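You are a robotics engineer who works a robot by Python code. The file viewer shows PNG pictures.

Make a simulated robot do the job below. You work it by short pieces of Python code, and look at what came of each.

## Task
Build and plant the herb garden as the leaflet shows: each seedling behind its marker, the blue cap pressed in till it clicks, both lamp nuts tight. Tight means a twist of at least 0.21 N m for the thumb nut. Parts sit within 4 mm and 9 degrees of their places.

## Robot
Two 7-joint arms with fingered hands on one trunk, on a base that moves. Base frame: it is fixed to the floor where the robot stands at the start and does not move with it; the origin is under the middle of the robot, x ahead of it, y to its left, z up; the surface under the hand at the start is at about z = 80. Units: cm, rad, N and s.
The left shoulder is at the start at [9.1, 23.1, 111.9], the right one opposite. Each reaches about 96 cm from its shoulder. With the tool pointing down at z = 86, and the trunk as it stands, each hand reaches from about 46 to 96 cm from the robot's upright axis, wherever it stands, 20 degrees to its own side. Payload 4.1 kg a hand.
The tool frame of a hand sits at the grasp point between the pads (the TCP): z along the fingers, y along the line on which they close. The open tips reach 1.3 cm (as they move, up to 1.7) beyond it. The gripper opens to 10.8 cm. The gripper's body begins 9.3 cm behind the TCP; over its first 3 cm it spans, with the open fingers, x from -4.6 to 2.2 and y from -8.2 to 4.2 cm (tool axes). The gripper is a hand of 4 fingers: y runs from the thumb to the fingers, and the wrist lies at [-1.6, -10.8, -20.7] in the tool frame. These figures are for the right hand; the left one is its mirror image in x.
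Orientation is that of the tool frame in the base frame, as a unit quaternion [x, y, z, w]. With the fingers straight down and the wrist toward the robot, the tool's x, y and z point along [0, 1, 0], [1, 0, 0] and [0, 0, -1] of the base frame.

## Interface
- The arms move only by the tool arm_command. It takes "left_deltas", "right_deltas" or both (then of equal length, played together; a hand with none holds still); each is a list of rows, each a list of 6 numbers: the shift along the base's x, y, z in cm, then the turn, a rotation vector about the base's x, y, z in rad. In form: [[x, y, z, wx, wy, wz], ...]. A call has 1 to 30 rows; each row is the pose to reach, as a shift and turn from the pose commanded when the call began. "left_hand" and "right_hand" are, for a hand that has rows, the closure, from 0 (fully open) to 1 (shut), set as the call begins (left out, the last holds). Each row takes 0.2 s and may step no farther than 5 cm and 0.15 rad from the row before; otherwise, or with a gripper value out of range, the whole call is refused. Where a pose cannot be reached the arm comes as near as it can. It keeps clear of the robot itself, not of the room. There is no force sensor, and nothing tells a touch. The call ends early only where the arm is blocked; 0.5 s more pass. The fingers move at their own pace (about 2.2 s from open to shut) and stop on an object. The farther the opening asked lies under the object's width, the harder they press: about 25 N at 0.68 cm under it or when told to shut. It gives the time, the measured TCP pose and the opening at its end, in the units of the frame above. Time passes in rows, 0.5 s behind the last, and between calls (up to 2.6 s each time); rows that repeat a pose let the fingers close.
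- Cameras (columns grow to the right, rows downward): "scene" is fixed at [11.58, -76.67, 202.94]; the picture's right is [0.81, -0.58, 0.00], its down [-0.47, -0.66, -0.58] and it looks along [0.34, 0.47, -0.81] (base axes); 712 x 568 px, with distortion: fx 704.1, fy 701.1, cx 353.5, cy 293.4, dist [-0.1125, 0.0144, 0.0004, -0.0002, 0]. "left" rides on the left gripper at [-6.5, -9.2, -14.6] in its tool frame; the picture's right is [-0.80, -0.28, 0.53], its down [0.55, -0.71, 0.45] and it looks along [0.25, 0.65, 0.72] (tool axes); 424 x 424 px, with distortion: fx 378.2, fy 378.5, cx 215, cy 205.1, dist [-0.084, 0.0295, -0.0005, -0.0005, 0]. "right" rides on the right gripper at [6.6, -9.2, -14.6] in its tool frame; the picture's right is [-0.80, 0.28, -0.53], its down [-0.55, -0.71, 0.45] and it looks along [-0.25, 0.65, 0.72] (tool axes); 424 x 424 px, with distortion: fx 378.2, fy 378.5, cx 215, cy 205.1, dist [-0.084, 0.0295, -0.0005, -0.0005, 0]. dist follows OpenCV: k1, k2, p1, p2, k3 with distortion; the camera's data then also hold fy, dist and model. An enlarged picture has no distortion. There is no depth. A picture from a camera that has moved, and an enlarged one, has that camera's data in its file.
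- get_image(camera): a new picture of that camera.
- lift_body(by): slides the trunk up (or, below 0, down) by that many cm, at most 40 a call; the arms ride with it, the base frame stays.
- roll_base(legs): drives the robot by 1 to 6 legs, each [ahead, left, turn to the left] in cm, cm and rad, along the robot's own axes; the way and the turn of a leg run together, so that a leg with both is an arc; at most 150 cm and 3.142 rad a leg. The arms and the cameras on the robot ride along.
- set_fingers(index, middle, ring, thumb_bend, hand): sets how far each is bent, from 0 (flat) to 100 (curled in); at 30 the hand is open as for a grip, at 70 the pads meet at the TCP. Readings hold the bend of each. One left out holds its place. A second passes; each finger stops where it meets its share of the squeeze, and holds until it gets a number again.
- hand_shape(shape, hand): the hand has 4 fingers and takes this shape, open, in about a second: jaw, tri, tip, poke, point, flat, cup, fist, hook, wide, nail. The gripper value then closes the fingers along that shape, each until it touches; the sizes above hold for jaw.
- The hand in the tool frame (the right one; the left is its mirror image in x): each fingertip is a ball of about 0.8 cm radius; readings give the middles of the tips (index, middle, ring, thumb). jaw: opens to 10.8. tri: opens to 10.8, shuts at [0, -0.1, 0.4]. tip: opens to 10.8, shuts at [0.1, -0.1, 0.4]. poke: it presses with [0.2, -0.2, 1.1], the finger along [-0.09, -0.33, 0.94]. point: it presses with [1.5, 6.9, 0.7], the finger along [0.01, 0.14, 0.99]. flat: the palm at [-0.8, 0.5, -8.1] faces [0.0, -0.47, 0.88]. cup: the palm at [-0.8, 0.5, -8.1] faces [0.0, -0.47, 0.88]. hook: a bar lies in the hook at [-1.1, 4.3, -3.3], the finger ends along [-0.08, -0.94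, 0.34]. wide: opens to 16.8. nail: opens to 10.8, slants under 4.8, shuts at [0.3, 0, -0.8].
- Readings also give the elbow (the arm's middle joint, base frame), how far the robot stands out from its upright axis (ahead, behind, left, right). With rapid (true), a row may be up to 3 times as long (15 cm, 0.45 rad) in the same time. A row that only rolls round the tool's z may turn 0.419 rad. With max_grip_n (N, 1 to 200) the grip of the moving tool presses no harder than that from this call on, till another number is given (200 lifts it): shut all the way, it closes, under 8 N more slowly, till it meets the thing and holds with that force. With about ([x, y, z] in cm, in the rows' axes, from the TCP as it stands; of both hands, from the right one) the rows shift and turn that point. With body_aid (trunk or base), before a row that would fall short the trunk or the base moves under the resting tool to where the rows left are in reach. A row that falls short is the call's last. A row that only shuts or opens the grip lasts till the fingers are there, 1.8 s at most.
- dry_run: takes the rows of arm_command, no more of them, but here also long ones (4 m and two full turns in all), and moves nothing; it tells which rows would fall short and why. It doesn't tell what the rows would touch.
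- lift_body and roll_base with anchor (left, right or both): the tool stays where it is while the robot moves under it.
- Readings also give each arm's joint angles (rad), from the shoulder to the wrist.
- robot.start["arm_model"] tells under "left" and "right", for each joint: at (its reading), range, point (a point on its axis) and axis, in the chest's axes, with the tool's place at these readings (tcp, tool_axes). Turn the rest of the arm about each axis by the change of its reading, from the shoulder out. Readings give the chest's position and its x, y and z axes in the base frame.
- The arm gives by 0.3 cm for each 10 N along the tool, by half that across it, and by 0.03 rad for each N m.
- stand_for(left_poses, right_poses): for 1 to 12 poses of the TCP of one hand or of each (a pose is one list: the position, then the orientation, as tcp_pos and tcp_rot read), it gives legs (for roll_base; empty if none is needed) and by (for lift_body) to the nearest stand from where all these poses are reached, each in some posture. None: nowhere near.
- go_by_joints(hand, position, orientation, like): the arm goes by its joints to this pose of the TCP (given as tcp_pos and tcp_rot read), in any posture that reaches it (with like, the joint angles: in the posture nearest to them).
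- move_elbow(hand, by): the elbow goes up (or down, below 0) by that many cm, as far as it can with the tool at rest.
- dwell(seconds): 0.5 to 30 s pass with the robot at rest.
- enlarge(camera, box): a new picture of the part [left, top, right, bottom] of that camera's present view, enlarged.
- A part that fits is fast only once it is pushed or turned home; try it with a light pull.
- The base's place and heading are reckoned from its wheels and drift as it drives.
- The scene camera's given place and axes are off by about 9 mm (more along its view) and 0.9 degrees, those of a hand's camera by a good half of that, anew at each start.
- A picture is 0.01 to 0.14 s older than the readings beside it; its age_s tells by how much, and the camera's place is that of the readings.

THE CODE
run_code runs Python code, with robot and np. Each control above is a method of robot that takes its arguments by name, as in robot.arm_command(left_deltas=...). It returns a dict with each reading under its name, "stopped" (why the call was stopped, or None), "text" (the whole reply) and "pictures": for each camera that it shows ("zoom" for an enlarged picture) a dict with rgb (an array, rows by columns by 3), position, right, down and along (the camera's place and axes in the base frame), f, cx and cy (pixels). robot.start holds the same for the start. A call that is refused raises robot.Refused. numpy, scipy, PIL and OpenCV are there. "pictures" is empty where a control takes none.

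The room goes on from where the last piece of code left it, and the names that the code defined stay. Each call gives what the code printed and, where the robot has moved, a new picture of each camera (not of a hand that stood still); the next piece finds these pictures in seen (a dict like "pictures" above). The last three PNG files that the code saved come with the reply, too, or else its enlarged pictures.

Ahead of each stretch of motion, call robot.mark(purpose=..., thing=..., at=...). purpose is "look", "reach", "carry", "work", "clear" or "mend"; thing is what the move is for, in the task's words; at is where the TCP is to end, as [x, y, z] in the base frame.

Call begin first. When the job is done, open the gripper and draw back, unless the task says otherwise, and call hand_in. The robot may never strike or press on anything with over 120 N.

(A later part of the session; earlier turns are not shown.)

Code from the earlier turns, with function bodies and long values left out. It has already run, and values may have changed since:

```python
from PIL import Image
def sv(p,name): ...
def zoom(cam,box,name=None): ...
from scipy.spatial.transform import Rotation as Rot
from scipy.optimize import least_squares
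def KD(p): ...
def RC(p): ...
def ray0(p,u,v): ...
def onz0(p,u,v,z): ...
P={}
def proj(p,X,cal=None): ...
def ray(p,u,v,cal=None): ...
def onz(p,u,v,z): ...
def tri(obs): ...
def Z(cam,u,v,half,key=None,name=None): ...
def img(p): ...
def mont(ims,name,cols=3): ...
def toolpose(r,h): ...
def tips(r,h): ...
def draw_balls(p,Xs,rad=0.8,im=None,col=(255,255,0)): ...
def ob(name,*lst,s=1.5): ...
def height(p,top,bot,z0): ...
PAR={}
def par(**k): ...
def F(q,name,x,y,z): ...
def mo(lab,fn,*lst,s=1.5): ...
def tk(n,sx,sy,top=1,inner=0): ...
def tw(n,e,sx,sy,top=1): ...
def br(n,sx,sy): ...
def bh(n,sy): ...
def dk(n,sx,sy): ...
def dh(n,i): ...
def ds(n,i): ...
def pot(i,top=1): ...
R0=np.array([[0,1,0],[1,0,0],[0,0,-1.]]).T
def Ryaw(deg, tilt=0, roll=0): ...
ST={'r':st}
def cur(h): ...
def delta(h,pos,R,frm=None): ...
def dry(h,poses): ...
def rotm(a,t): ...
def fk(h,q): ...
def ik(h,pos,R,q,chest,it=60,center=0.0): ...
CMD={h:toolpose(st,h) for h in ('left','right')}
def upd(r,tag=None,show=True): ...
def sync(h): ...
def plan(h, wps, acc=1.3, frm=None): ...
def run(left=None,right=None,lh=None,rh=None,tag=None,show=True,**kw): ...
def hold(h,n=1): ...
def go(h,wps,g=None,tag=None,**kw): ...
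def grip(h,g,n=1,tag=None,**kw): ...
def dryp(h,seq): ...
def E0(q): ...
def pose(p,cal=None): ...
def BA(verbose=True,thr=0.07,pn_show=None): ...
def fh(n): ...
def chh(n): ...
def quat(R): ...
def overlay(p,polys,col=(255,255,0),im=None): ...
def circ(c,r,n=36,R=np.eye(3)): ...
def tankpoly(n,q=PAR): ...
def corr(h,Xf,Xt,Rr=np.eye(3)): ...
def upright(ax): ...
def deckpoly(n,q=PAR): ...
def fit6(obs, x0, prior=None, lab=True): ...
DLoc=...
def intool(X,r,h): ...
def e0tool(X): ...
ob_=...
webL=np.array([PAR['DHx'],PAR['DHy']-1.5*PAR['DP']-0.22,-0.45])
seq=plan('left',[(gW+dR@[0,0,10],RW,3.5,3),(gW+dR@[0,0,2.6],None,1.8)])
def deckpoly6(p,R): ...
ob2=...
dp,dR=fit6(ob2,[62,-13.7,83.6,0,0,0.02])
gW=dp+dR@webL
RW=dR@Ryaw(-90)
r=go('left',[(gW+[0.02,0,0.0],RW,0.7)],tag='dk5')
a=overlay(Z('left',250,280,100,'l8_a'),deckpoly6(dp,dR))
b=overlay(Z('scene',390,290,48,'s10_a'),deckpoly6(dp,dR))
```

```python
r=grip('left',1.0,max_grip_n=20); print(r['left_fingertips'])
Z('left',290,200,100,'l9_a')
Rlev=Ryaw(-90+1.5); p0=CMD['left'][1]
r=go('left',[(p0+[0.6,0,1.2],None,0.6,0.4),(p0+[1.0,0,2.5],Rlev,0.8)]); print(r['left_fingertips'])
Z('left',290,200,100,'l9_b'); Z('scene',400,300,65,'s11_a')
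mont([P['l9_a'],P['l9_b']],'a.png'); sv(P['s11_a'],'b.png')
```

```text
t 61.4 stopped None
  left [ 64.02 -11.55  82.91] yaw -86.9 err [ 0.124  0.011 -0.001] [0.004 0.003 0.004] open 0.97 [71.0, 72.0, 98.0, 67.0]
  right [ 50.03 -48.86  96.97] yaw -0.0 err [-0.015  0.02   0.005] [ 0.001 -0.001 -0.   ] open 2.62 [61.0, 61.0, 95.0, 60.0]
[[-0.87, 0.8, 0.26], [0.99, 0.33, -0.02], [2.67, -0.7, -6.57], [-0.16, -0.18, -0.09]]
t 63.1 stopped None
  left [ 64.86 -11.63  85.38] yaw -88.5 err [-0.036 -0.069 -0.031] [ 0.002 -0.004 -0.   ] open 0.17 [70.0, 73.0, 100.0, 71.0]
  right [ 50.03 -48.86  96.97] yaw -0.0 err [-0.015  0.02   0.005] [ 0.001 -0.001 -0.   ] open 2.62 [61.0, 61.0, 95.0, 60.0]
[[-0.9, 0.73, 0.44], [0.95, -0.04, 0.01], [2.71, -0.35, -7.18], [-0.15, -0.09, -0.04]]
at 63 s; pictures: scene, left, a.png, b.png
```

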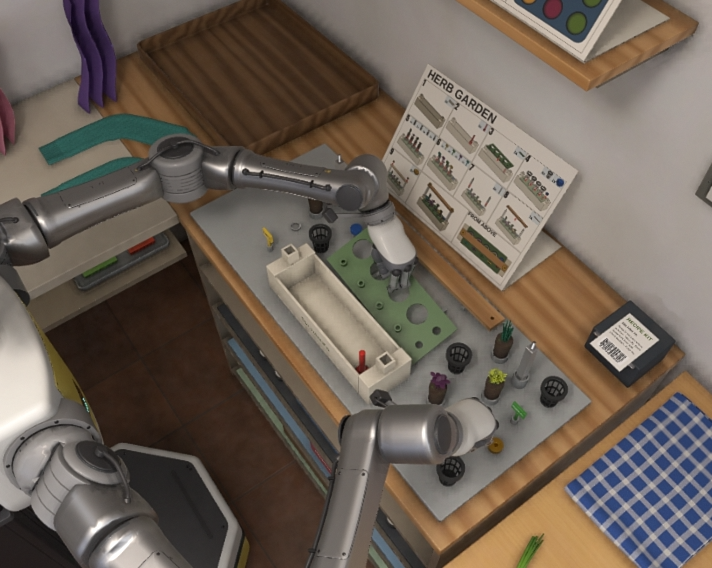

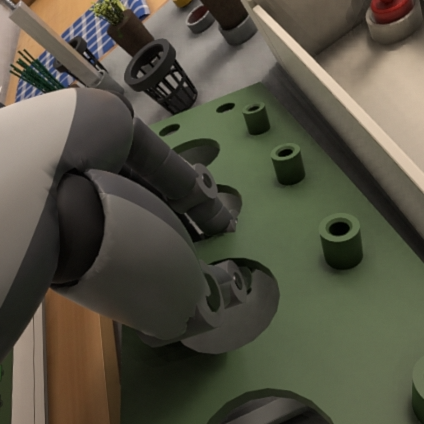

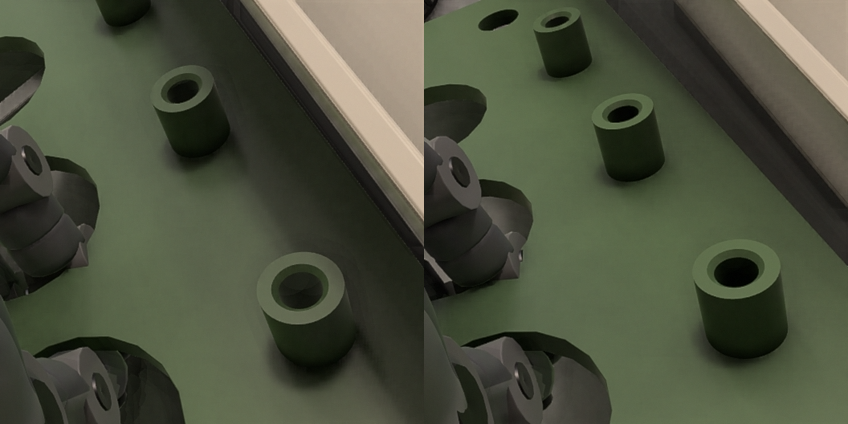

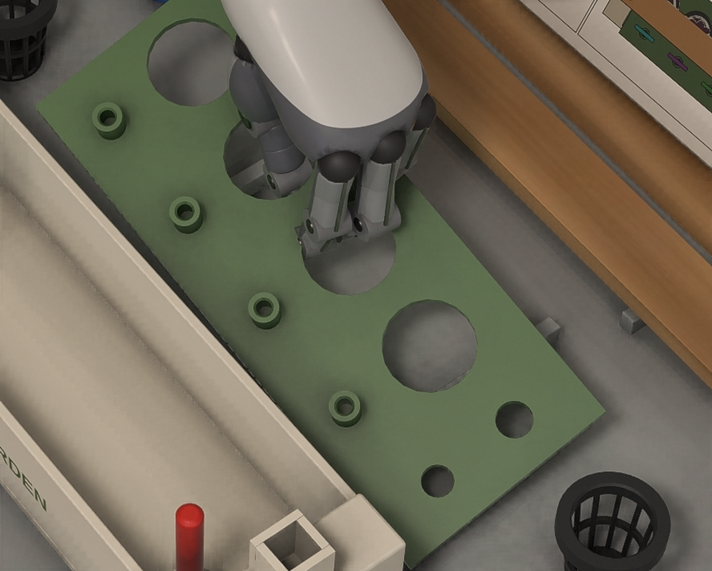

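```python
Z('scene',400,300,65,'s11_a'); Z('left',290,200,100,'l9_b')
mont([P['s11_a'],P['l9_b']],'a.png')
o3=[('s11_a',109,117,DLoc['s0']),('s11_a',185,211,DLoc['s1']),('s11_a',264,307,DLoc['s2']),('s11_a',345,407,DLoc['s3']),('s11_a',430,346,DLoc['h3']),('s11_a',437.5,481,DLoc['fh']),('s11_a',514,419.5,DLoc['ch']),('s11_a',606,411,DLoc['FR']),('s11_a',35,103,DLoc['NL']),
('l9_b',313,269,DLoc['s1']),('l9_b',200,111,DLoc['s2']),('l9_b',133,18,DLoc['s3']),('l9_b',74,20,DLoc['fh'])]
dp,dR=fit6(o3,[63,-13.7,86,0.2,-0.2,0.02])
for k in ('FL','FR','NL','NR','h1','h2'): print(k,dp+dR@DLoc[k])
r=ST['r']; print([(dR.T@(t-dp)) for t in tips(r,'left')])
```

```text
pos [ 63.281 -13.976  86.688] rot deg [ 13.66  -16.465   1.601] sd [0.015 0.022 0.056] [0.243 0.859 0.179] res [-0.02 -0.06  0.03 -0.04  0.03 -0.02  0.02 -0.08 -0.    0.    0.03 -0.01  0.04  0.    0.01  0.01  0.03  0.1   0.03 -0.04  0.03 -0.01  0.06  0.03  0.14 -0.03]
FL [67.79  -0.569 91.442]
FR [ 69.482 -27.457  85.107]
NL [57.081 -0.496 88.27 ]
NR [ 58.773 -27.383  81.935]
h1 [64.304 -9.137 88.224]
h2 [ 64.659 -14.77   86.897]
[array([ 0.162,  1.105, -2.204]), array([ 2.034,  1.887, -2.496]), array([5.728, 3.76 , 3.647]), array([ 0.991,  1.986, -2.153])]
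at 63 s; pictures: a.png
```

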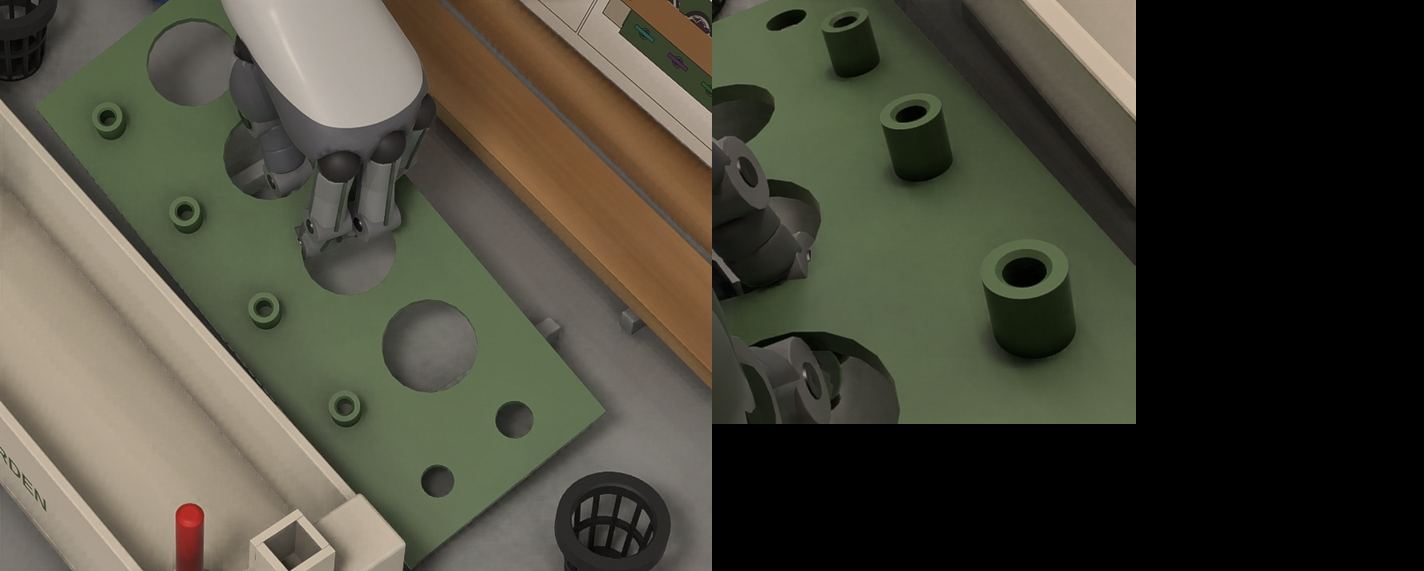

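```python
web=dp+dR@[PAR['DHx'],PAR['DHy']-1.5*PAR['DP'],0]; print(web)
Rfl=Rot.from_euler('z',1.5,degrees=True).as_matrix()
Rr=Rfl@dR.T
half=Rot.from_rotvec(0.6*Rot.from_matrix(Rr).as_rotvec()).as_matrix()
w1=corr('left',web,[66.9,-11.7,87.6],half)
seq=plan('left',[w1+(0.9,)]); print(len(seq)); dryp('left',seq)
r=run(left=seq); print(r['left_fingertips'])
Z('scene',405,300,65,'s12_a'); Z('left',290,200,100,'l10_b')
mont([P['s12_a'],P['l10_b']],'a.png')
```

```text
[ 64.482 -11.953  87.561]
9
left hand would fall short: row 8, 9 (row 8: the arm is stretched; short by 0.4 cm and 0.035 rad; no clear posture reaches the last pose from here; it does with the base 10.0 cm ahead and 0.0 to the left; it does with the tool turned by [0.017, -0.524, 0.07] rad about the base axes; with body_aid the robot looks for a place from which the rows are in reach)
t 65.3 stopped None
  left [ 66.82 -11.63  85.38] yaw -88.3 err [-0.121 -0.003  0.002] [ 0.035 -0.046 -0.003] open 0.02 [67.0, 74.0, 100.0, 74.0]
  right [ 50.03 -48.85  96.95] yaw -0.0 err [-0.015  0.03  -0.015] [ 0.001 -0.001 -0.   ] open 2.62 [61.0, 61.0, 95.0, 60.0]
time: 65.3
left_tcp_pos: [66.82, -11.63, 85.38]
left_tcp_rot: [0.996, 0.011, -0.063, 0.054]
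left_opening: 0.02
left_shape: tri
left_bend: [67.0, 74.0, 100.0, 74.0]
left_fingertips: [[-0.39, 0.85, 0.51], [1.23, -0.52, -0.01], [2.71, -0.35, -7.18], [-0.16, -0.12, 0.14]]
left_joint angles: [1.457, 0.106, -0.649, 0.414, 1.628, -1.386, -1.059]
left_elbow: [37.0, 10.6, 107.94]
left hand out of reach, approached as far as the arm can: row 8 (row 8: the arm is stretched; short by 0.4 cm and 0.035 rad)
right_tcp_pos: [50.03, -48.85, 96.95]
right_tcp_rot: [0.707, 0.707, 0.001, 0.0]
right_opening: 2.62
right_shape: tri
right_bend: [61.0, 61.0, 95.0, 60.0]
right_fingertips: [[1.0, 2.03, 0.38], [-0.99, 2
[[-0.39, 0.85, 0.51], [1.23, -0.52, -0.01], [2.71, -0.35, -7.18], [-0.16, -0.12, 0.14]]
at 65 s; pictures: scene, left, a.png
```

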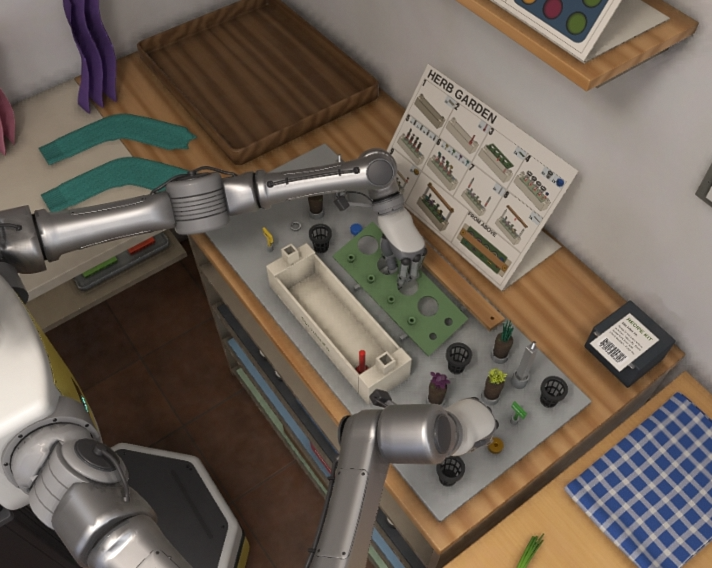

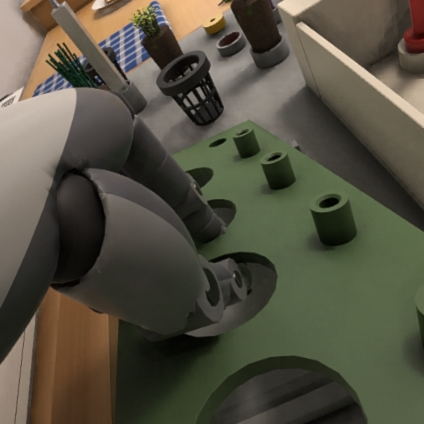

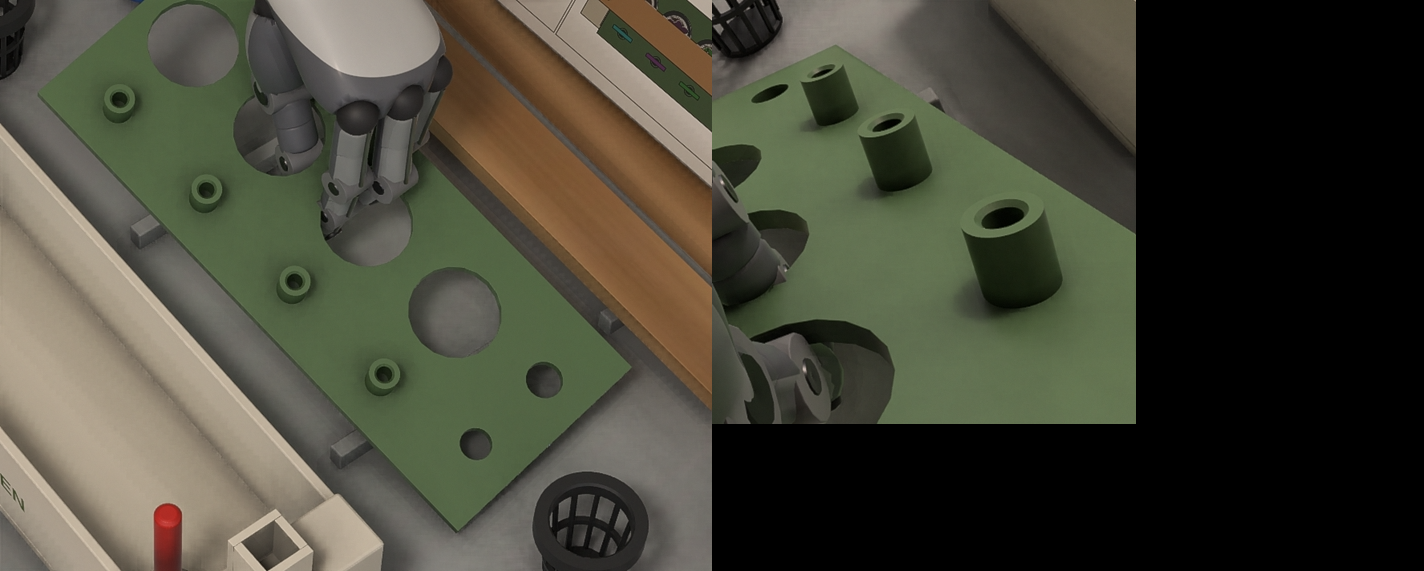

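```python
o3=[('s12_a',119,99,DLoc['s0']),('s12_a',206,189,DLoc['s1']),('s12_a',294.5,281,DLoc['s2']),('s12_a',384,374,DLoc['s3']),('s12_a',455,312,DLoc['h3']),('s12_a',476,444,DLoc['fh']),('s12_a',544.5,380,DLoc['ch']),('s12_a',632,368,DLoc['FR']),('s12_a',37,94,DLoc['NL']),('s12_a',457,529,DLoc['NR']),('s12_a',193,45,DLoc['h0']),
('l10_b',290,214,DLoc['s1']),('l10_b',175,121,DLoc['s2']),('l10_b',109,71,DLoc['s3']),('l10_b',58,93,DLoc['fh']),('l10_b',124,45,DLoc['NR'])]
dp,dR=fit6(o3,[65,-13.7,86,0.2,-0.2,0.02])
for k in ('FL','FR','NL','NR','h1','h2'): print(k,dp+dR@DLoc[k])
r=ST['r']; print([(dR.T@(t-dp)) for t in tips(r,'left')])
```

```text
pos [ 65.626 -13.896  86.716] rot deg [17.315 -8.231  8.747] sd [0.015 0.017 0.032] [0.163 0.501 0.136] res [ 0.04  0.01  0.05  0.01  0.06 -0.02  0.07 -0.04  0.    0.02  0.05 -0.03  0.01 -0.03 -0.03 -0.08  0.04 -0.03  0.09  0.03 -0.01 -0.01  0.14 -0.03  0.1   0.02
  0.11  0.01  0.1   0.01  0.06 -0.08]
FL [68.727 -0.129 91.566]
FR [ 73.452 -26.236  83.69 ]
NL [57.8   -1.556 89.742]
NR [ 62.525 -27.663  81.866]
h1 [66.129 -9.011 88.362]
h2 [ 67.119 -14.48   86.712]
[array([ 0.648,  0.668, -2.112]), array([ 2.455,  1.797, -2.593]), array([5.977, 3.956, 3.454]), array([ 1.056,  1.643, -2.23 ])]
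at 65 s; pictures: none, as the robot has not moved
```

```python
sync('left')
seq=plan('left',[([67.0,-11.65,82.95],Ryaw(-90,0,-2),0.8)]); dryp('left',seq); print(len(seq))
print(Ryaw(-90,0,-2)[:,2])
```

```text
every row is in reach
6
[-0.035 -0.    -0.999]
at 65 s; pictures: scene
```

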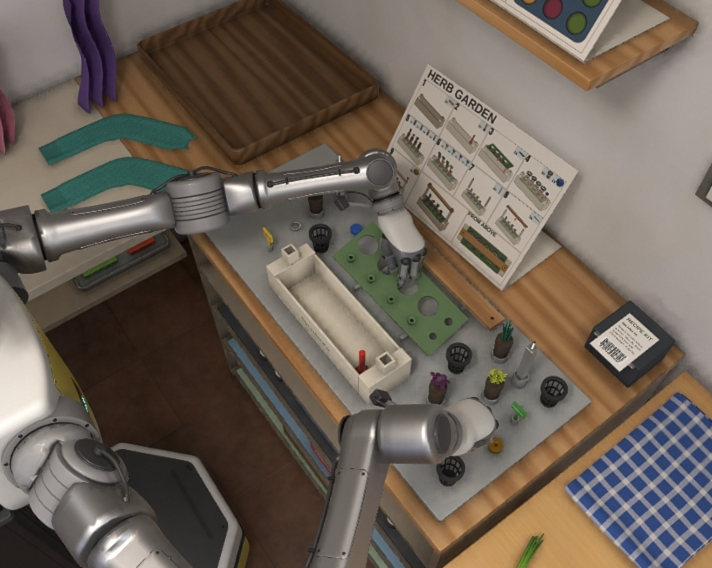

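```python
seq=plan('left',[([67.0,-11.65,82.95],Ryaw(-90),0.8)])
r=run(left=seq); print(r['left_fingertips'])
r=grip('left',0.66,max_grip_n=6); print(r['left_fingertips'])
Z('scene',405,300,65,'s13_a'); Z('left',290,200,100,'l11_b')
mont([P['s13_a'],P['l11_b']],'a.png')
```

```text
t 67.4 stopped None
  left [ 66.74 -11.6   82.97] yaw -89.9 err [-0.26  0.05  0.02] [0.002 0.002 0.002] open 0.02 [70.0, 74.0, 100.0, 74.0]
  right [ 50.02 -48.86  96.97] yaw -0.0 err [-0.025  0.02   0.005] [ 0.001 -0.001 -0.   ] open 2.62 [61.0, 61.0, 95.0, 60.0]
[[-0.96, 0.59, 0.4], [1.02, -0.46, -0.06], [2.71, -0.35, -7.18], [-0.28, 0.07, 0.07]]
t 69.8 stopped None
  left [ 66.69 -11.58  83.01] yaw -89.8 err [-0.31  0.07  0.06] [-0.     0.     0.004] open 3.64 [56.0, 56.0, 95.0, 56.0]
  right [ 50.02 -48.86  96.97] yaw -0.0 err [-0.025  0.02   0.005] [ 0.001 -0.001 -0.   ] open 2.62 [61.0, 61.0, 95.0, 60.0]
[[-0.88, 2.57, 0.51], [0.85, 2.55, 0.42], [2.71, -0.74, -6.03], [0.2, -2.62, 0.33]]
at 70 s; pictures: scene, left, a.png
```

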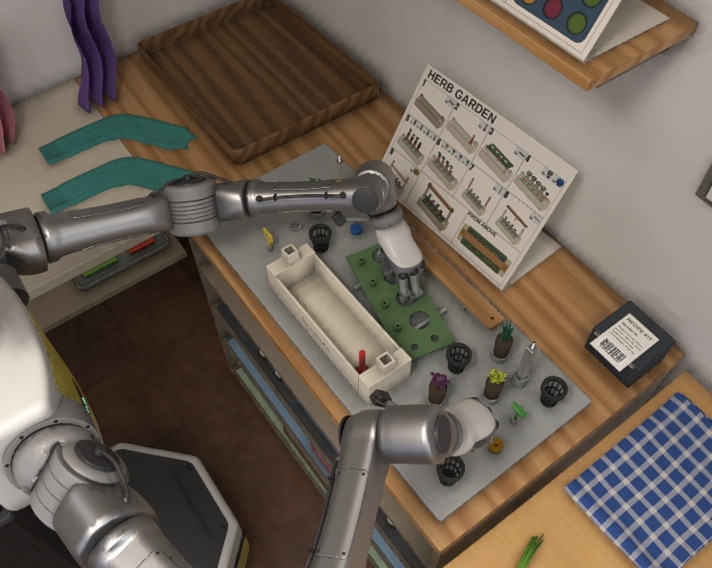

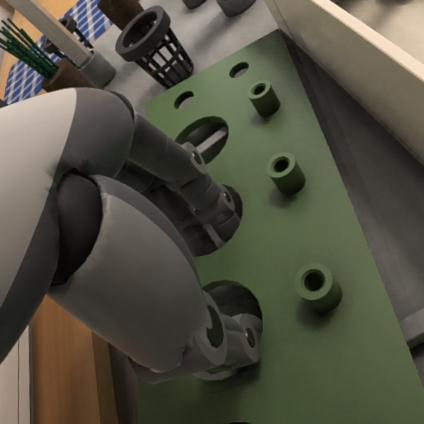

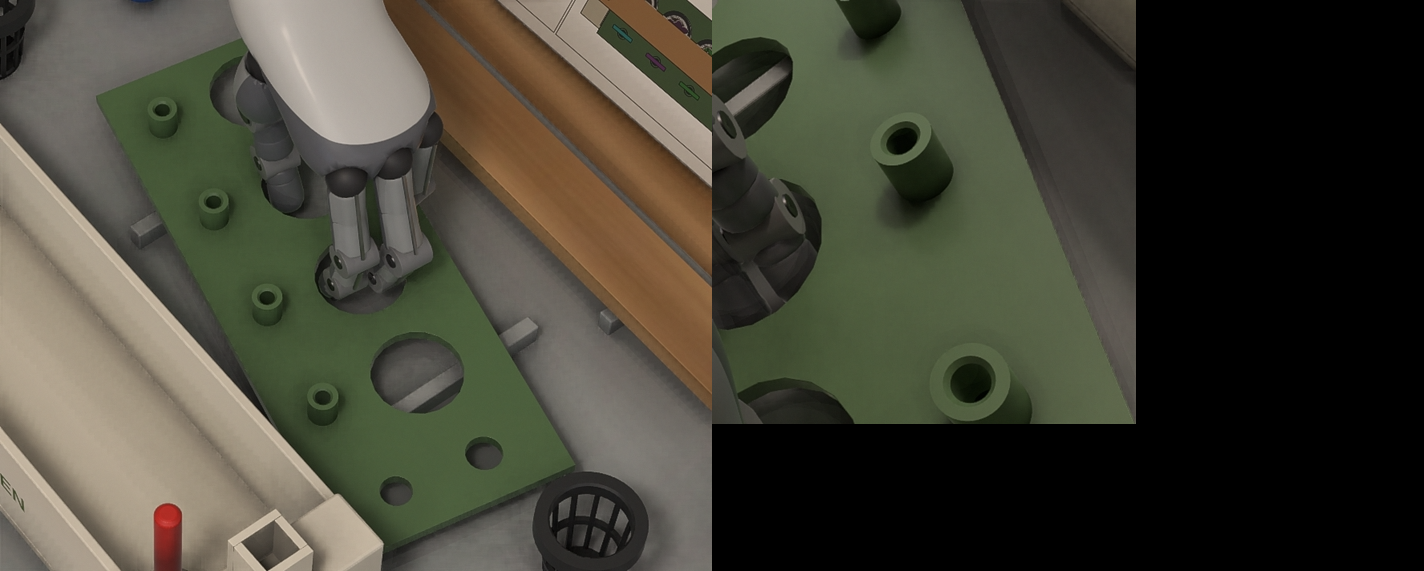

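```python
o3=[('s13_a',162,109,DLoc['s0']),('s13_a',214,201,DLoc['s1']),('s13_a',267.5,297,DLoc['s2']),('s13_a',323,396,DLoc['s3']),('s13_a',417.5,372,DLoc['h3']),('s13_a',396.5,490.5,DLoc['fh']),('s13_a',484,453,DLoc['ch']),('s13_a',575,463,DLoc['FR']),('s13_a',96,97,DLoc['NL']),
('l11_b',258,381,DLoc['s1']),('l11_b',189,138,DLoc['s2'])]
P['tmp_l']=dict(seen['left'],cam='left')
o3+=[('tmp_l',239,69.5,DLoc['fh']),('tmp_l',184,100,DLoc['ch']),('tmp_l',279,28,DLoc['NR']),('tmp_l',259.5,89,DLoc['s3'])]
dp,dR=fit6(o3,[65,-13.7,83.6,0,0,-0.15])
for k in ('FL','FR','NL','NR','h1','h2'): print(k,dp+dR@DLoc[k])
r=ST['r']; print([(dR.T@(t-dp)) for t in tips(r,'left')])
print('near edge at h2',dp+dR@[-5.58,-0.81,0])
```

```text
pos [ 65.374 -13.936  83.48 ] rot deg [  1.74   -3.153 -10.729] sd [0.014 0.014 0.029] [0.128 0.345 0.083] res [ 0.02  0.02 -0.    0.    0.   -0.03  0.02 -0.01 -0.    0.    0.02 -0.02  0.02 -0.04  0.02  0.01  0.02 -0.02  0.05 -0.03  0.04  0.    0.03  0.    0.04 -0.01
 -0.02 -0.    0.    0.  ]
FL [73.416 -1.391 84.258]
FR [ 68.29  -28.569  83.282]
NL [62.458  0.697 83.679]
NR [ 57.333 -26.482  82.702]
h1 [67.657 -9.294 83.728]
h2 [ 66.584 -14.988  83.524]
[array([ 0.427, -0.165, -0.999]), array([ 2.124,  0.185, -1.009]), array([3.654, 3.993, 5.239]), array([ 0.505,  5.138, -1.01 ])]
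near edge at h2 [ 59.75  -13.689  83.163]
at 70 s; pictures: none, as the robot has not moved
```

```python
CMD['left']=(CMD['left'][0],CMD['left'][1]+np.array([-0.22,0.04,0.03]))
RG=dR@Rot.from_euler('y',2.0,degrees=True).as_matrix()@Ryaw(0)
gL=np.array([-2.85,PAR['DHy']-2*PAR['DP'],-0.14])
gG=dp+dR@gL; print(gG,RG[:,2])
for t in ([-0.9,4.15,0.45],[0.95,4.15,0.45],[0.4,-4.15,0.3]): print(dR.T@(gG+RG@t-dp))
robot.mark(purpose='mend',thing='deck',at=[float(x) for x in gG])
p0=CMD['left'][1]
s1=plan('left',[(p0+[0,0,4.0],None,1.6)])
r=run(left=s1,show=False)
seq=plan('left',[(gG+[0.8,0,6.0],RG,3.8,2),(gG+[0.1,0,2.3],None,1.5)]); print(len(seq))
r=run(left=seq,lh=0.375,max_grip_n=200); print(r['left_fingertips'],[(dR.T@(t-dp)) for t in tips(r,'left')])
a=overlay(Z('left',300,270,124,'l12_a'),deckpoly6(dp,dR))
b=overlay(Z('scene',390,300,65,'s14_a'),deckpoly6(dp,dR))
mont([b,a],'a.png')
```

```text
[ 62.437 -14.193  83.164] [ 0.023  0.032 -0.999]
[ 1.282 -1.707 -0.735]
[ 1.282  0.143 -0.735]
[-7.008 -0.407 -0.295]
15
t 75.1 stopped None
  left [ 62.25 -14.07  85.44] yaw -10.7 err [-0.287  0.123 -0.024] [ 0.008  0.001 -0.   ] open 6.83 [45.0, 45.0, 95.0, 45.0]
  right [ 50.02 -48.87  96.97] yaw -0.0 err [-0.025  0.01   0.005] [ 0.001 -0.001 -0.   ] open 2.62 [61.0, 61.0, 95.0, 60.0]
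[[-0.89, 4.07, 0.51], [0.91, 4.11, 0.41], [2.71, -0.74, -6.03], [0.42, -4.19, 0.27]] [array([ 1.109, -1.528,  1.47 ]), array([1.154, 0.271, 1.582]), array([-3.451,  2.026,  8.212]), array([-7.135, -0.217,  2.029])]
at 75 s; pictures: scene, left, a.png
```

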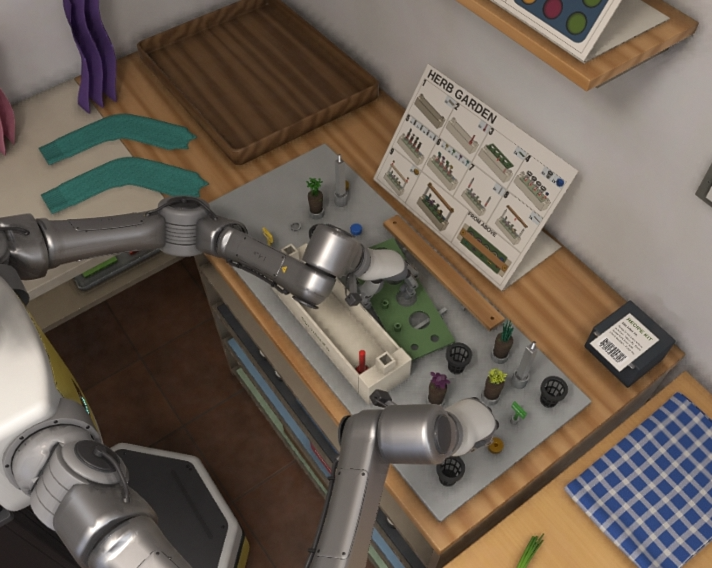

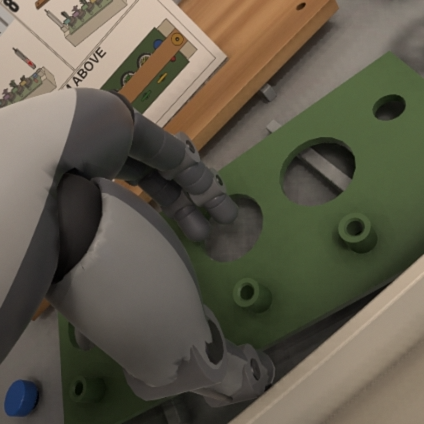

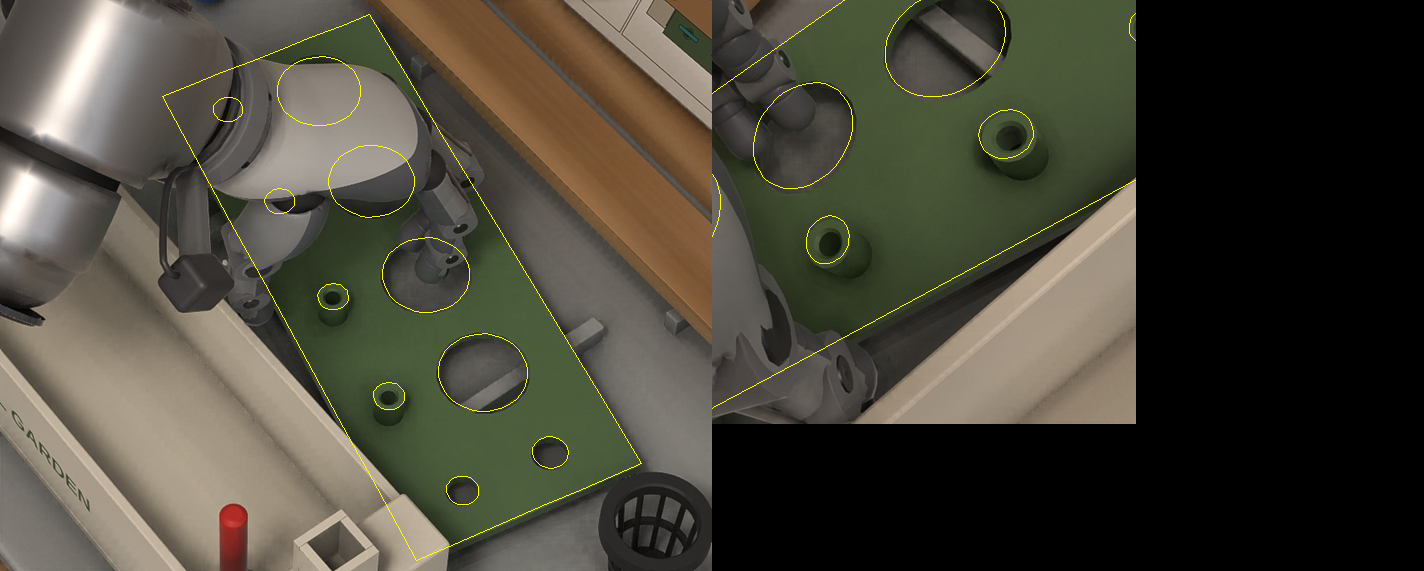

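```python
Z('left',240,258,62,'l13_a');Z('left',335,195,66,'l13_b');Z('left',380,90,44,'l13_c');Z('left',70,375,49,'l13_d')
mont([P['l13_a'],P['l13_b'],P['l13_c'],P['l13_d']],'a.png',2)
```

```text
at 75 s; pictures: a.png
```

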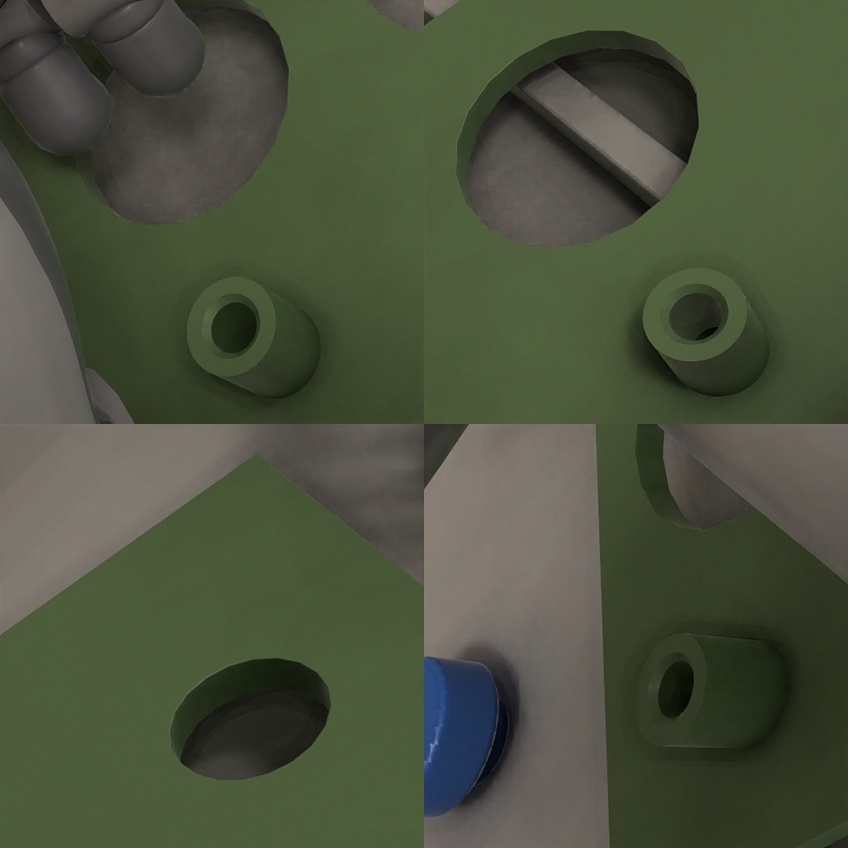

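```python
def fit6(obs,x0,prior=None,lab=True):
    def res(x):
        R=Rot.from_rotvec(x[3:]).as_matrix(); r=[]
        for o in obs:
            p,u,v,L=o[:4]; X=x[:3]+R@np.asarray(L,float); Rc,C=pose(P[p]); sc=P[p]['f']/((X-C)@Rc[:,2])
            if len(o)>4 and o[4]: qq=proj(P[p],circ(X,o[4],72,R)); uv=(qq.max(0)+qq.min(0))/2
            else: uv=proj(P[p],X)
            r+=list((uv-(u,v))/sc/0.04)
        if prior is not None: r+=list((x-np.asarray(x0))/np.asarray(prior))
        return np.array(r)
    s=least_squares(res,np.array(x0,float),loss='soft_l1',f_scale=2); sd=np.sqrt(np.diag(np.linalg.inv(s.jac.T@s.jac)))
    if lab: print('pos',s.x[:3],'rot deg',np.degrees(s.x[3:]),'sd',sd[:3],np.degrees(sd[3:]),'res',(s.fun[:2*len(obs)]*0.04).round(2))
    return s.x[:3],Rot.from_rotvec(s.x[3:]).as_matrix()
oL=[('l13_a',231,326,DLoc['s2'],0.7),('l13_b',270.5,314.5,DLoc['s3'],0.7),('l13_b',153.5,138.5,DLoc['h3'],2.03),('l13_c',258,30,DLoc['FR']),('l13_c',250,295,DLoc['ch'],0.8),('l13_d',247,265,DLoc['s0'],0.7)]
dpL,dRL=fit6(oL,[65,-13.7,83.6,0,0,-0.15])
dp2,dR2=fit6(oL+o3[:9],[65,-13.7,83.6,0,0,-0.15])
r=ST['r']
for a,b in ((dpL,dRL),(dp2,dR2),(dp,dR)): print([(b.T@(t-a)) for t in tips(r,'left')[[0,1,3]]])
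print(proj(P['l13_a'],tips(r,'left')[:2]))
draw_balls(P['l13_a'],tips(r,'left')[:2]).save('a.png')
```

```text
pos [ 65.179 -13.943  83.61 ] rot deg [  1.591  -3.078 -10.882] sd [0.034 0.018 0.035] [0.256 0.643 0.142] res [-0.    0.01  0.    0.    0.   -0.   -0.01  0.01  0.01 -0.01  0.   -0.01]
pos [ 65.303 -13.968  83.557] rot deg [  1.864  -3.569 -10.802] sd [0.022 0.016 0.03 ] [0.162 0.479 0.094] res [ 0.01 -0.08 -0.01 -0.05 -0.03 -0.05 -0.08  0.01 -0.05 -0.02  0.03 -0.11 -0.01  0.02 -0.04  0.02 -0.04  0.   -0.03  0.04 -0.04  0.02 -0.03  0.03 -0.02 -0.
 -0.02  0.04 -0.01 -0.03]
[array([ 1.295, -1.491,  1.327]), array([1.335, 0.308, 1.443]), array([-6.953, -0.203,  1.88 ])]
[array([ 1.181, -1.481,  1.385]), array([1.224, 0.318, 1.492]), array([-7.061, -0.179,  1.998])]
[array([ 1.109, -1.528,  1.47 ]), array([1.154, 0.271, 1.582]), array([-7.135, -0.217,  2.029])]
[[170.442  55.664]
 [ 78.257 109.593]]
at 75 s; pictures: a.png
```

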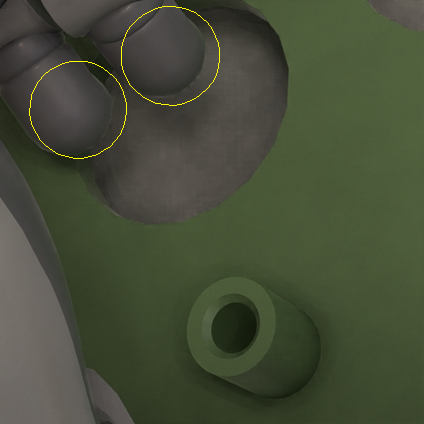

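```python
dp,dR=dp2,dR2
p0=CMD['left'][1]
r=go('left',[(p0+dR@[0.05,-0.28,-0.6],None,0.6,0.2),(p0+dR@[0.05,-0.28,-2.25],None,0.7)]); print(r['left_fingertips'],[(dR.T@(t-dp)) for t in tips(r,'left')[[0,1,3]]])
r=grip('left',1.0,max_grip_n=9); print(r['left_fingertips'],[(dR.T@(t-dp)) for t in tips(r,'left')[[0,1,3]]])
a=overlay(Z('left',300,270,124,'l14_a'),deckpoly6(dp,dR))
b=overlay(Z('scene',390,300,65,'s15_a'),deckpoly6(dp,dR))
mont([b,a],'a.png')
```

```text
t 76.1 stopped None
  left [ 62.44 -14.36  83.32] yaw -10.7 err [-0.24   0.057  0.108] [ 0.008  0.001 -0.   ] open 6.83 [45.0, 45.0, 95.0, 45.0]
  right [ 50.02 -48.86  96.97] yaw -0.0 err [-0.025  0.02   0.005] [ 0.001 -0.001 -0.   ] open 2.62 [61.0, 61.0, 95.0, 60.0]
[[-0.89, 4.07, 0.51], [0.91, 4.11, 0.41], [2.71, -0.74, -6.03], [0.42, -4.19, 0.27]] [array([ 1.297, -1.812, -0.734]), array([ 1.34 , -0.012, -0.628]), array([-6.945, -0.509, -0.122])]
t 78.2 stopped None
  left [ 62.45 -14.39  83.34] yaw -10.7 err [-0.23   0.027  0.128] [ 0.008  0.001 -0.   ] open 4.12 [58.0, 58.0, 99.0, 52.0]
  right [ 50.02 -48.86  96.97] yaw -0.0 err [-0.025  0.02   0.005] [ 0.001 -0.001 -0.   ] open 2.62 [61.0, 61.0, 95.0, 60.0]
[[-0.97, 2.39, 0.42], [0.89, 2.39, 0.45], [2.67, -0.65, -6.64], [0.3, -3.63, 0.34]] [array([-0.361, -1.92 , -0.55 ]), array([-0.363, -0.06 , -0.571]), array([-6.372, -0.655, -0.197])]
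at 78 s; pictures: scene, left, a.png
```

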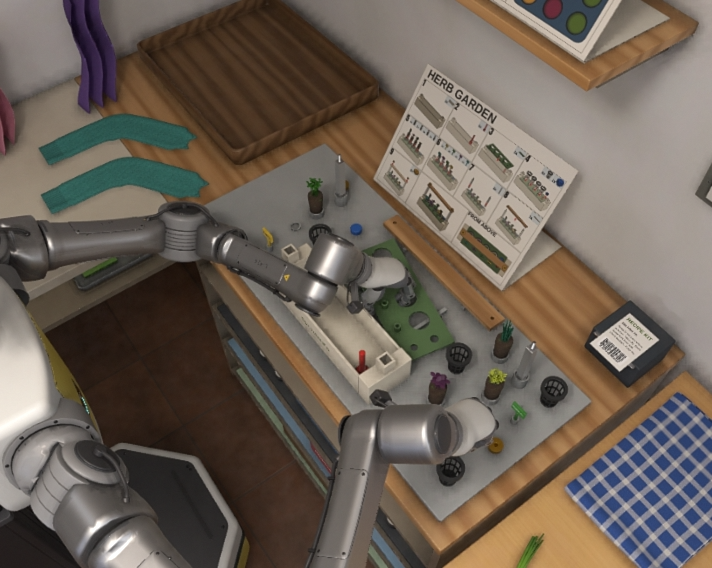

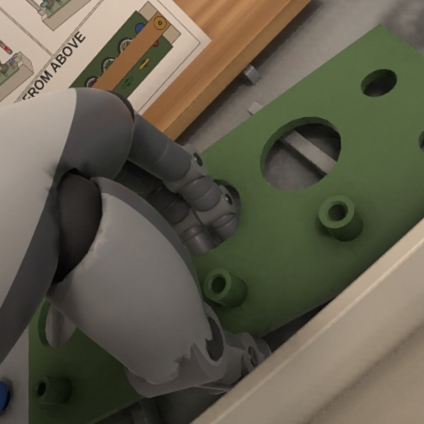

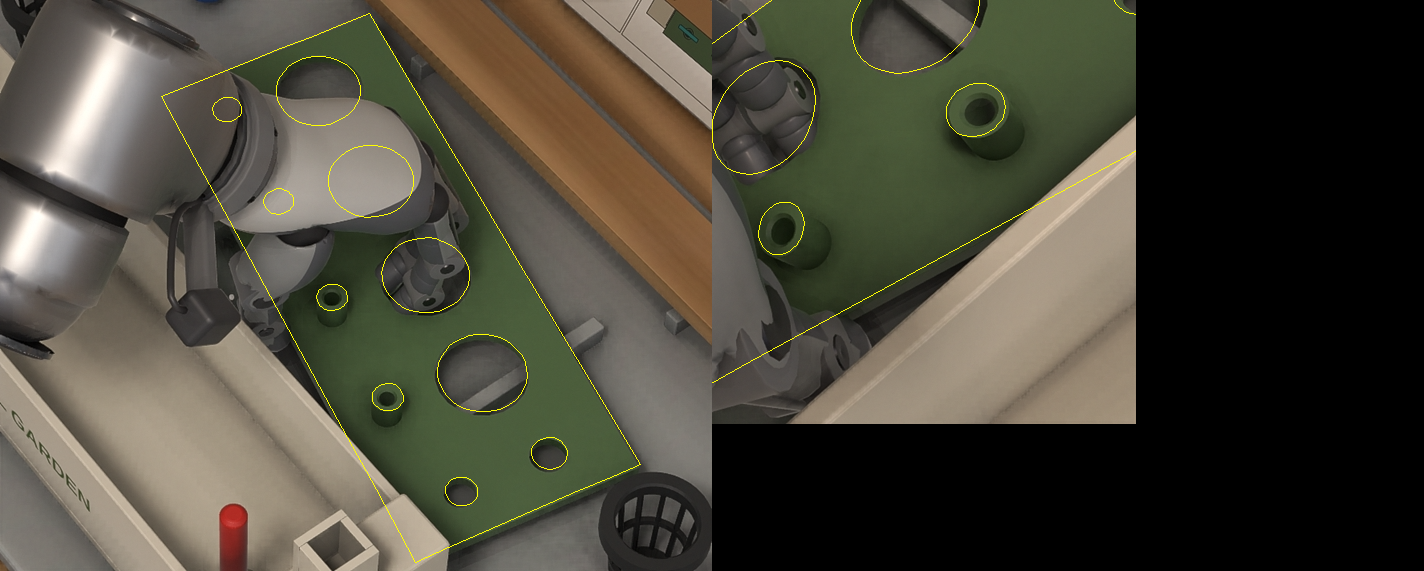

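```python
Z('left',215,225,45,'l15_a');Z('left',245,345,60,'l15_b');Z('scene',395,300,30,'s16_a')
def br_(p,g=1.7): return Image.fromarray(np.clip(np.asarray(p['rgb']).astype(float)*g,0,255).astype(np.uint8))
r=ST['r']; T=tips(r,'left')[[0,1,3]]
mont([draw_balls(P['s16_a'],T,im=br_(P['s16_a'])),draw_balls(P['l15_a'],T,im=br_(P['l15_a']))],'a.png'); draw_balls(P['l15_b'],T,im=br_(P['l15_b'])).save('b.png')
```

```text
at 78 s; pictures: a.png, b.png
```

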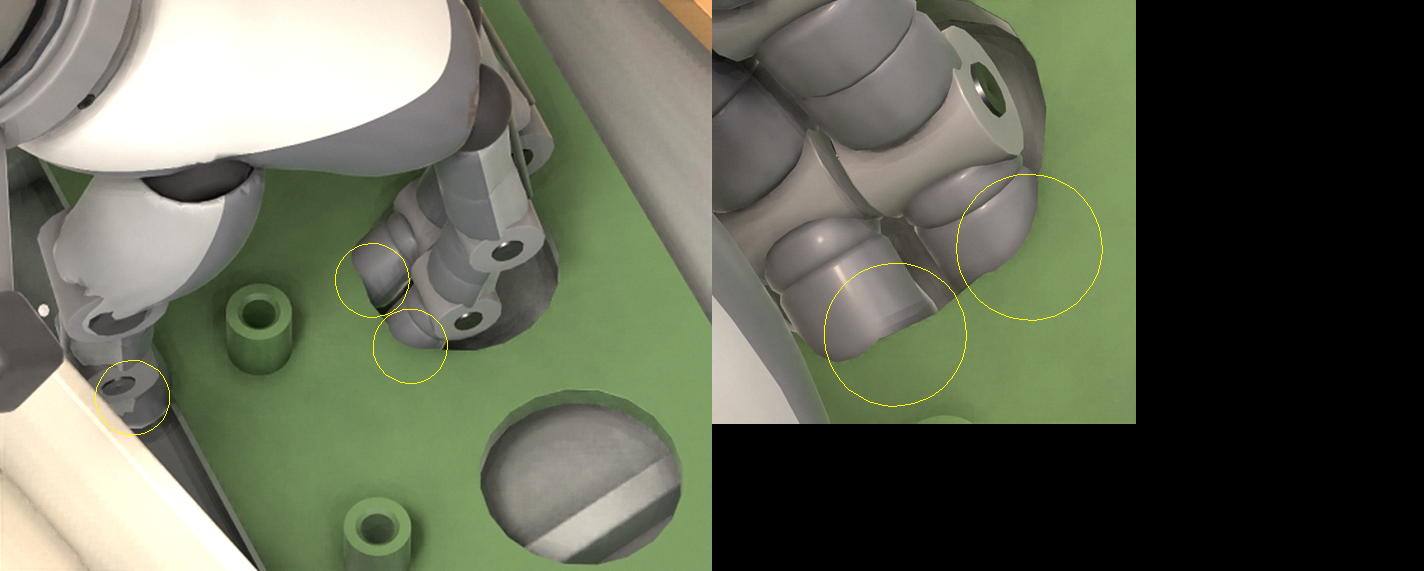

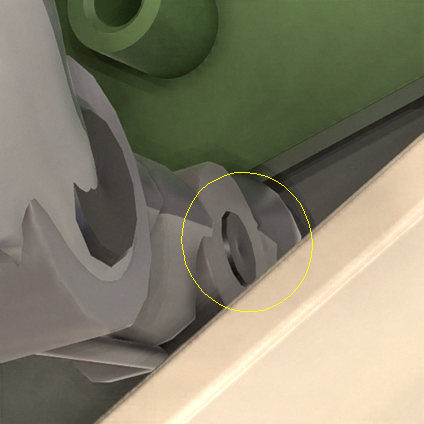

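```python
Rg,tg=cur('left'); dk_in=(Rg.T@(dp-tg),Rg.T@dR); print(dk_in[0],np.degrees(Rot.from_matrix(dk_in[1]@R0.T).as_rotvec()))
Rfl=Rot.from_euler('z',PAR['t1_a']).as_matrix()
p0=CMD['left'][1]
w=corr('left',dp,[65.3,-13.4,86.2],Rfl@dR.T)
seq=plan('left',[(p0+[0.1,0,1.0],None,0.6,0.4),w+(1.2,)]); print(len(seq))
r=run(left=seq); print(r['left_fingertips'])
def deck_pred():
    Rg,tg=cur('left'); return tg+Rg@dk_in[0],Rg@dk_in[1]
a=overlay(Z('left',300,270,124,'l16_a'),deckpoly6(*deck_pred()))
b=overlay(Z('scene',395,290,65,'s17_a'),deckpoly6(*deck_pred()))
mont([b,a],'a.png')
```

```text
[ 0.952  2.728 -0.137] [-2.546 -0.251  0.039]
9
t 80.5 stopped None
  left [ 62.59 -14.33  86.01] yaw 1.3 err [-0.228  0.077 -0.029] [ 0.     0.003 -0.004] open 4.11 [57.0, 57.0, 100.0, 55.0]
  right [ 50.02 -48.86  96.97] yaw -0.0 err [-0.025  0.02   0.005] [ 0.001 -0.001 -0.   ] open 2.62 [61.0, 61.0, 95.0, 60.0]
[[-0.83, 2.41, 0.49], [1.02, 2.52, 0.41], [2.78, -0.49, -7.13], [0.3, -3.63, 0.34]]
at 81 s; pictures: scene, left, a.png
```

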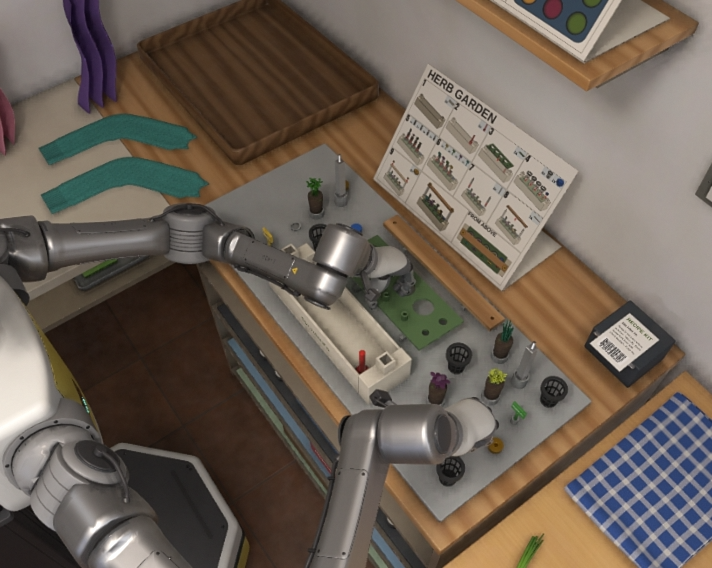

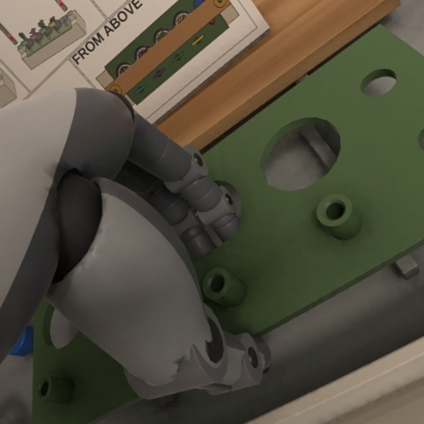

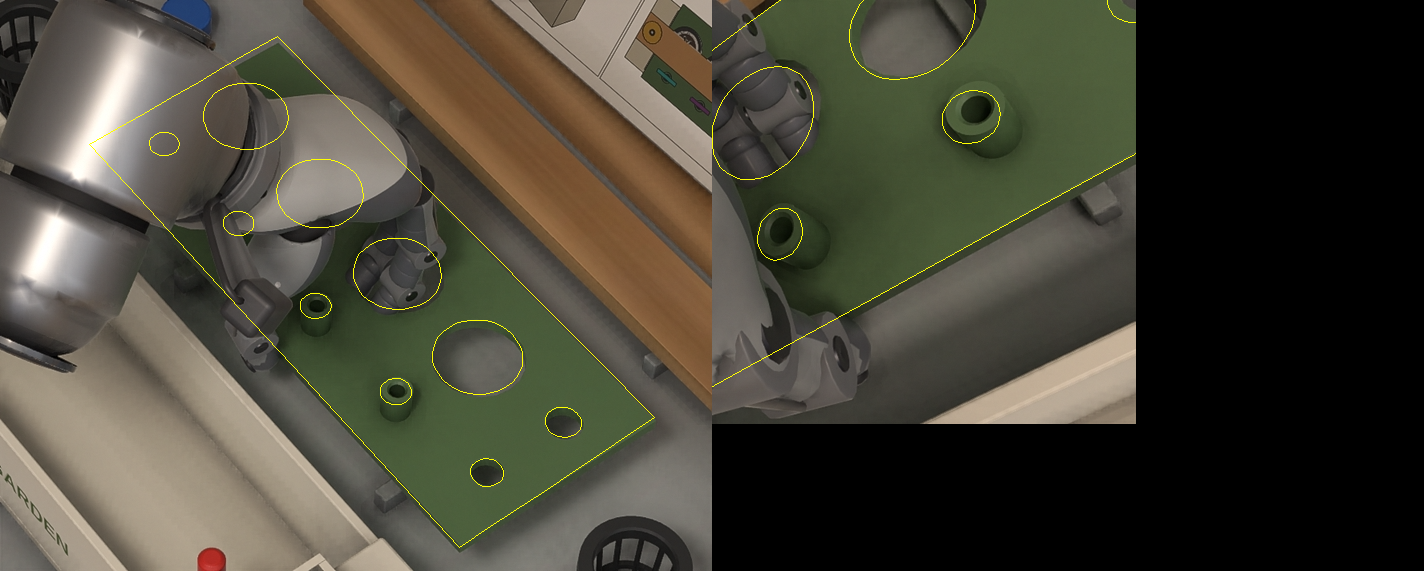

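```python
dp,dR=deck_pred()
robot.mark(purpose='carry',thing='deck',at=[48.7,-13.1,88.6])
tC=F(PAR,'t1',0,0,0)
w0=corr('left',dp,[dp[0],dp[1],93.6],Rfl@dR.T); w1=corr('left',dp,[tC[0],tC[1],93.6],Rfl@dR.T); w2=corr('left',dp,[tC[0],tC[1],92.0],Rfl@dR.T)
seq=plan('left',[w0+(2.2,2.0),w1+(2.2,0.8),w2+(1.0,)],acc=0.6); print(len(seq))
r=run(left=seq); print(r['left_fingertips'])
Z('left',235,265,62,'l17_a');Z('left',325,190,70,'l17_b');Z('left',380,65,44,'l17_c');Z('left',70,375,49,'l17_d')
mont([P['l17_a'],P['l17_b'],P['l17_c'],P['l17_d']],'b.png',2)
Z('scene',372,345,48,'s18_a');Z('scene',300,262,48,'s18_b')
mont([P['s18_a'],P['s18_b']],'a.png')
```

```text
13
t 83.6 stopped None
  left [ 48.71 -13.21  92.04] yaw 2.0 err [-0.194 -0.013  0.031] [ 0.007 -0.     0.003] open 4.1 [57.0, 57.0, 100.0, 55.0]
  right [ 50.02 -48.87  97.01] yaw -0.0 err [-0.025  0.01   0.045] [ 0.001 -0.001 -0.   ] open 2.62 [61.0, 61.0, 95.0, 60.0]
[[-0.83, 2.41, 0.49], [1.02, 2.52, 0.41], [2.78, -0.49, -7.13], [0.3, -3.63, 0.34]]
at 84 s; pictures: scene, left, b.png, a.png
```

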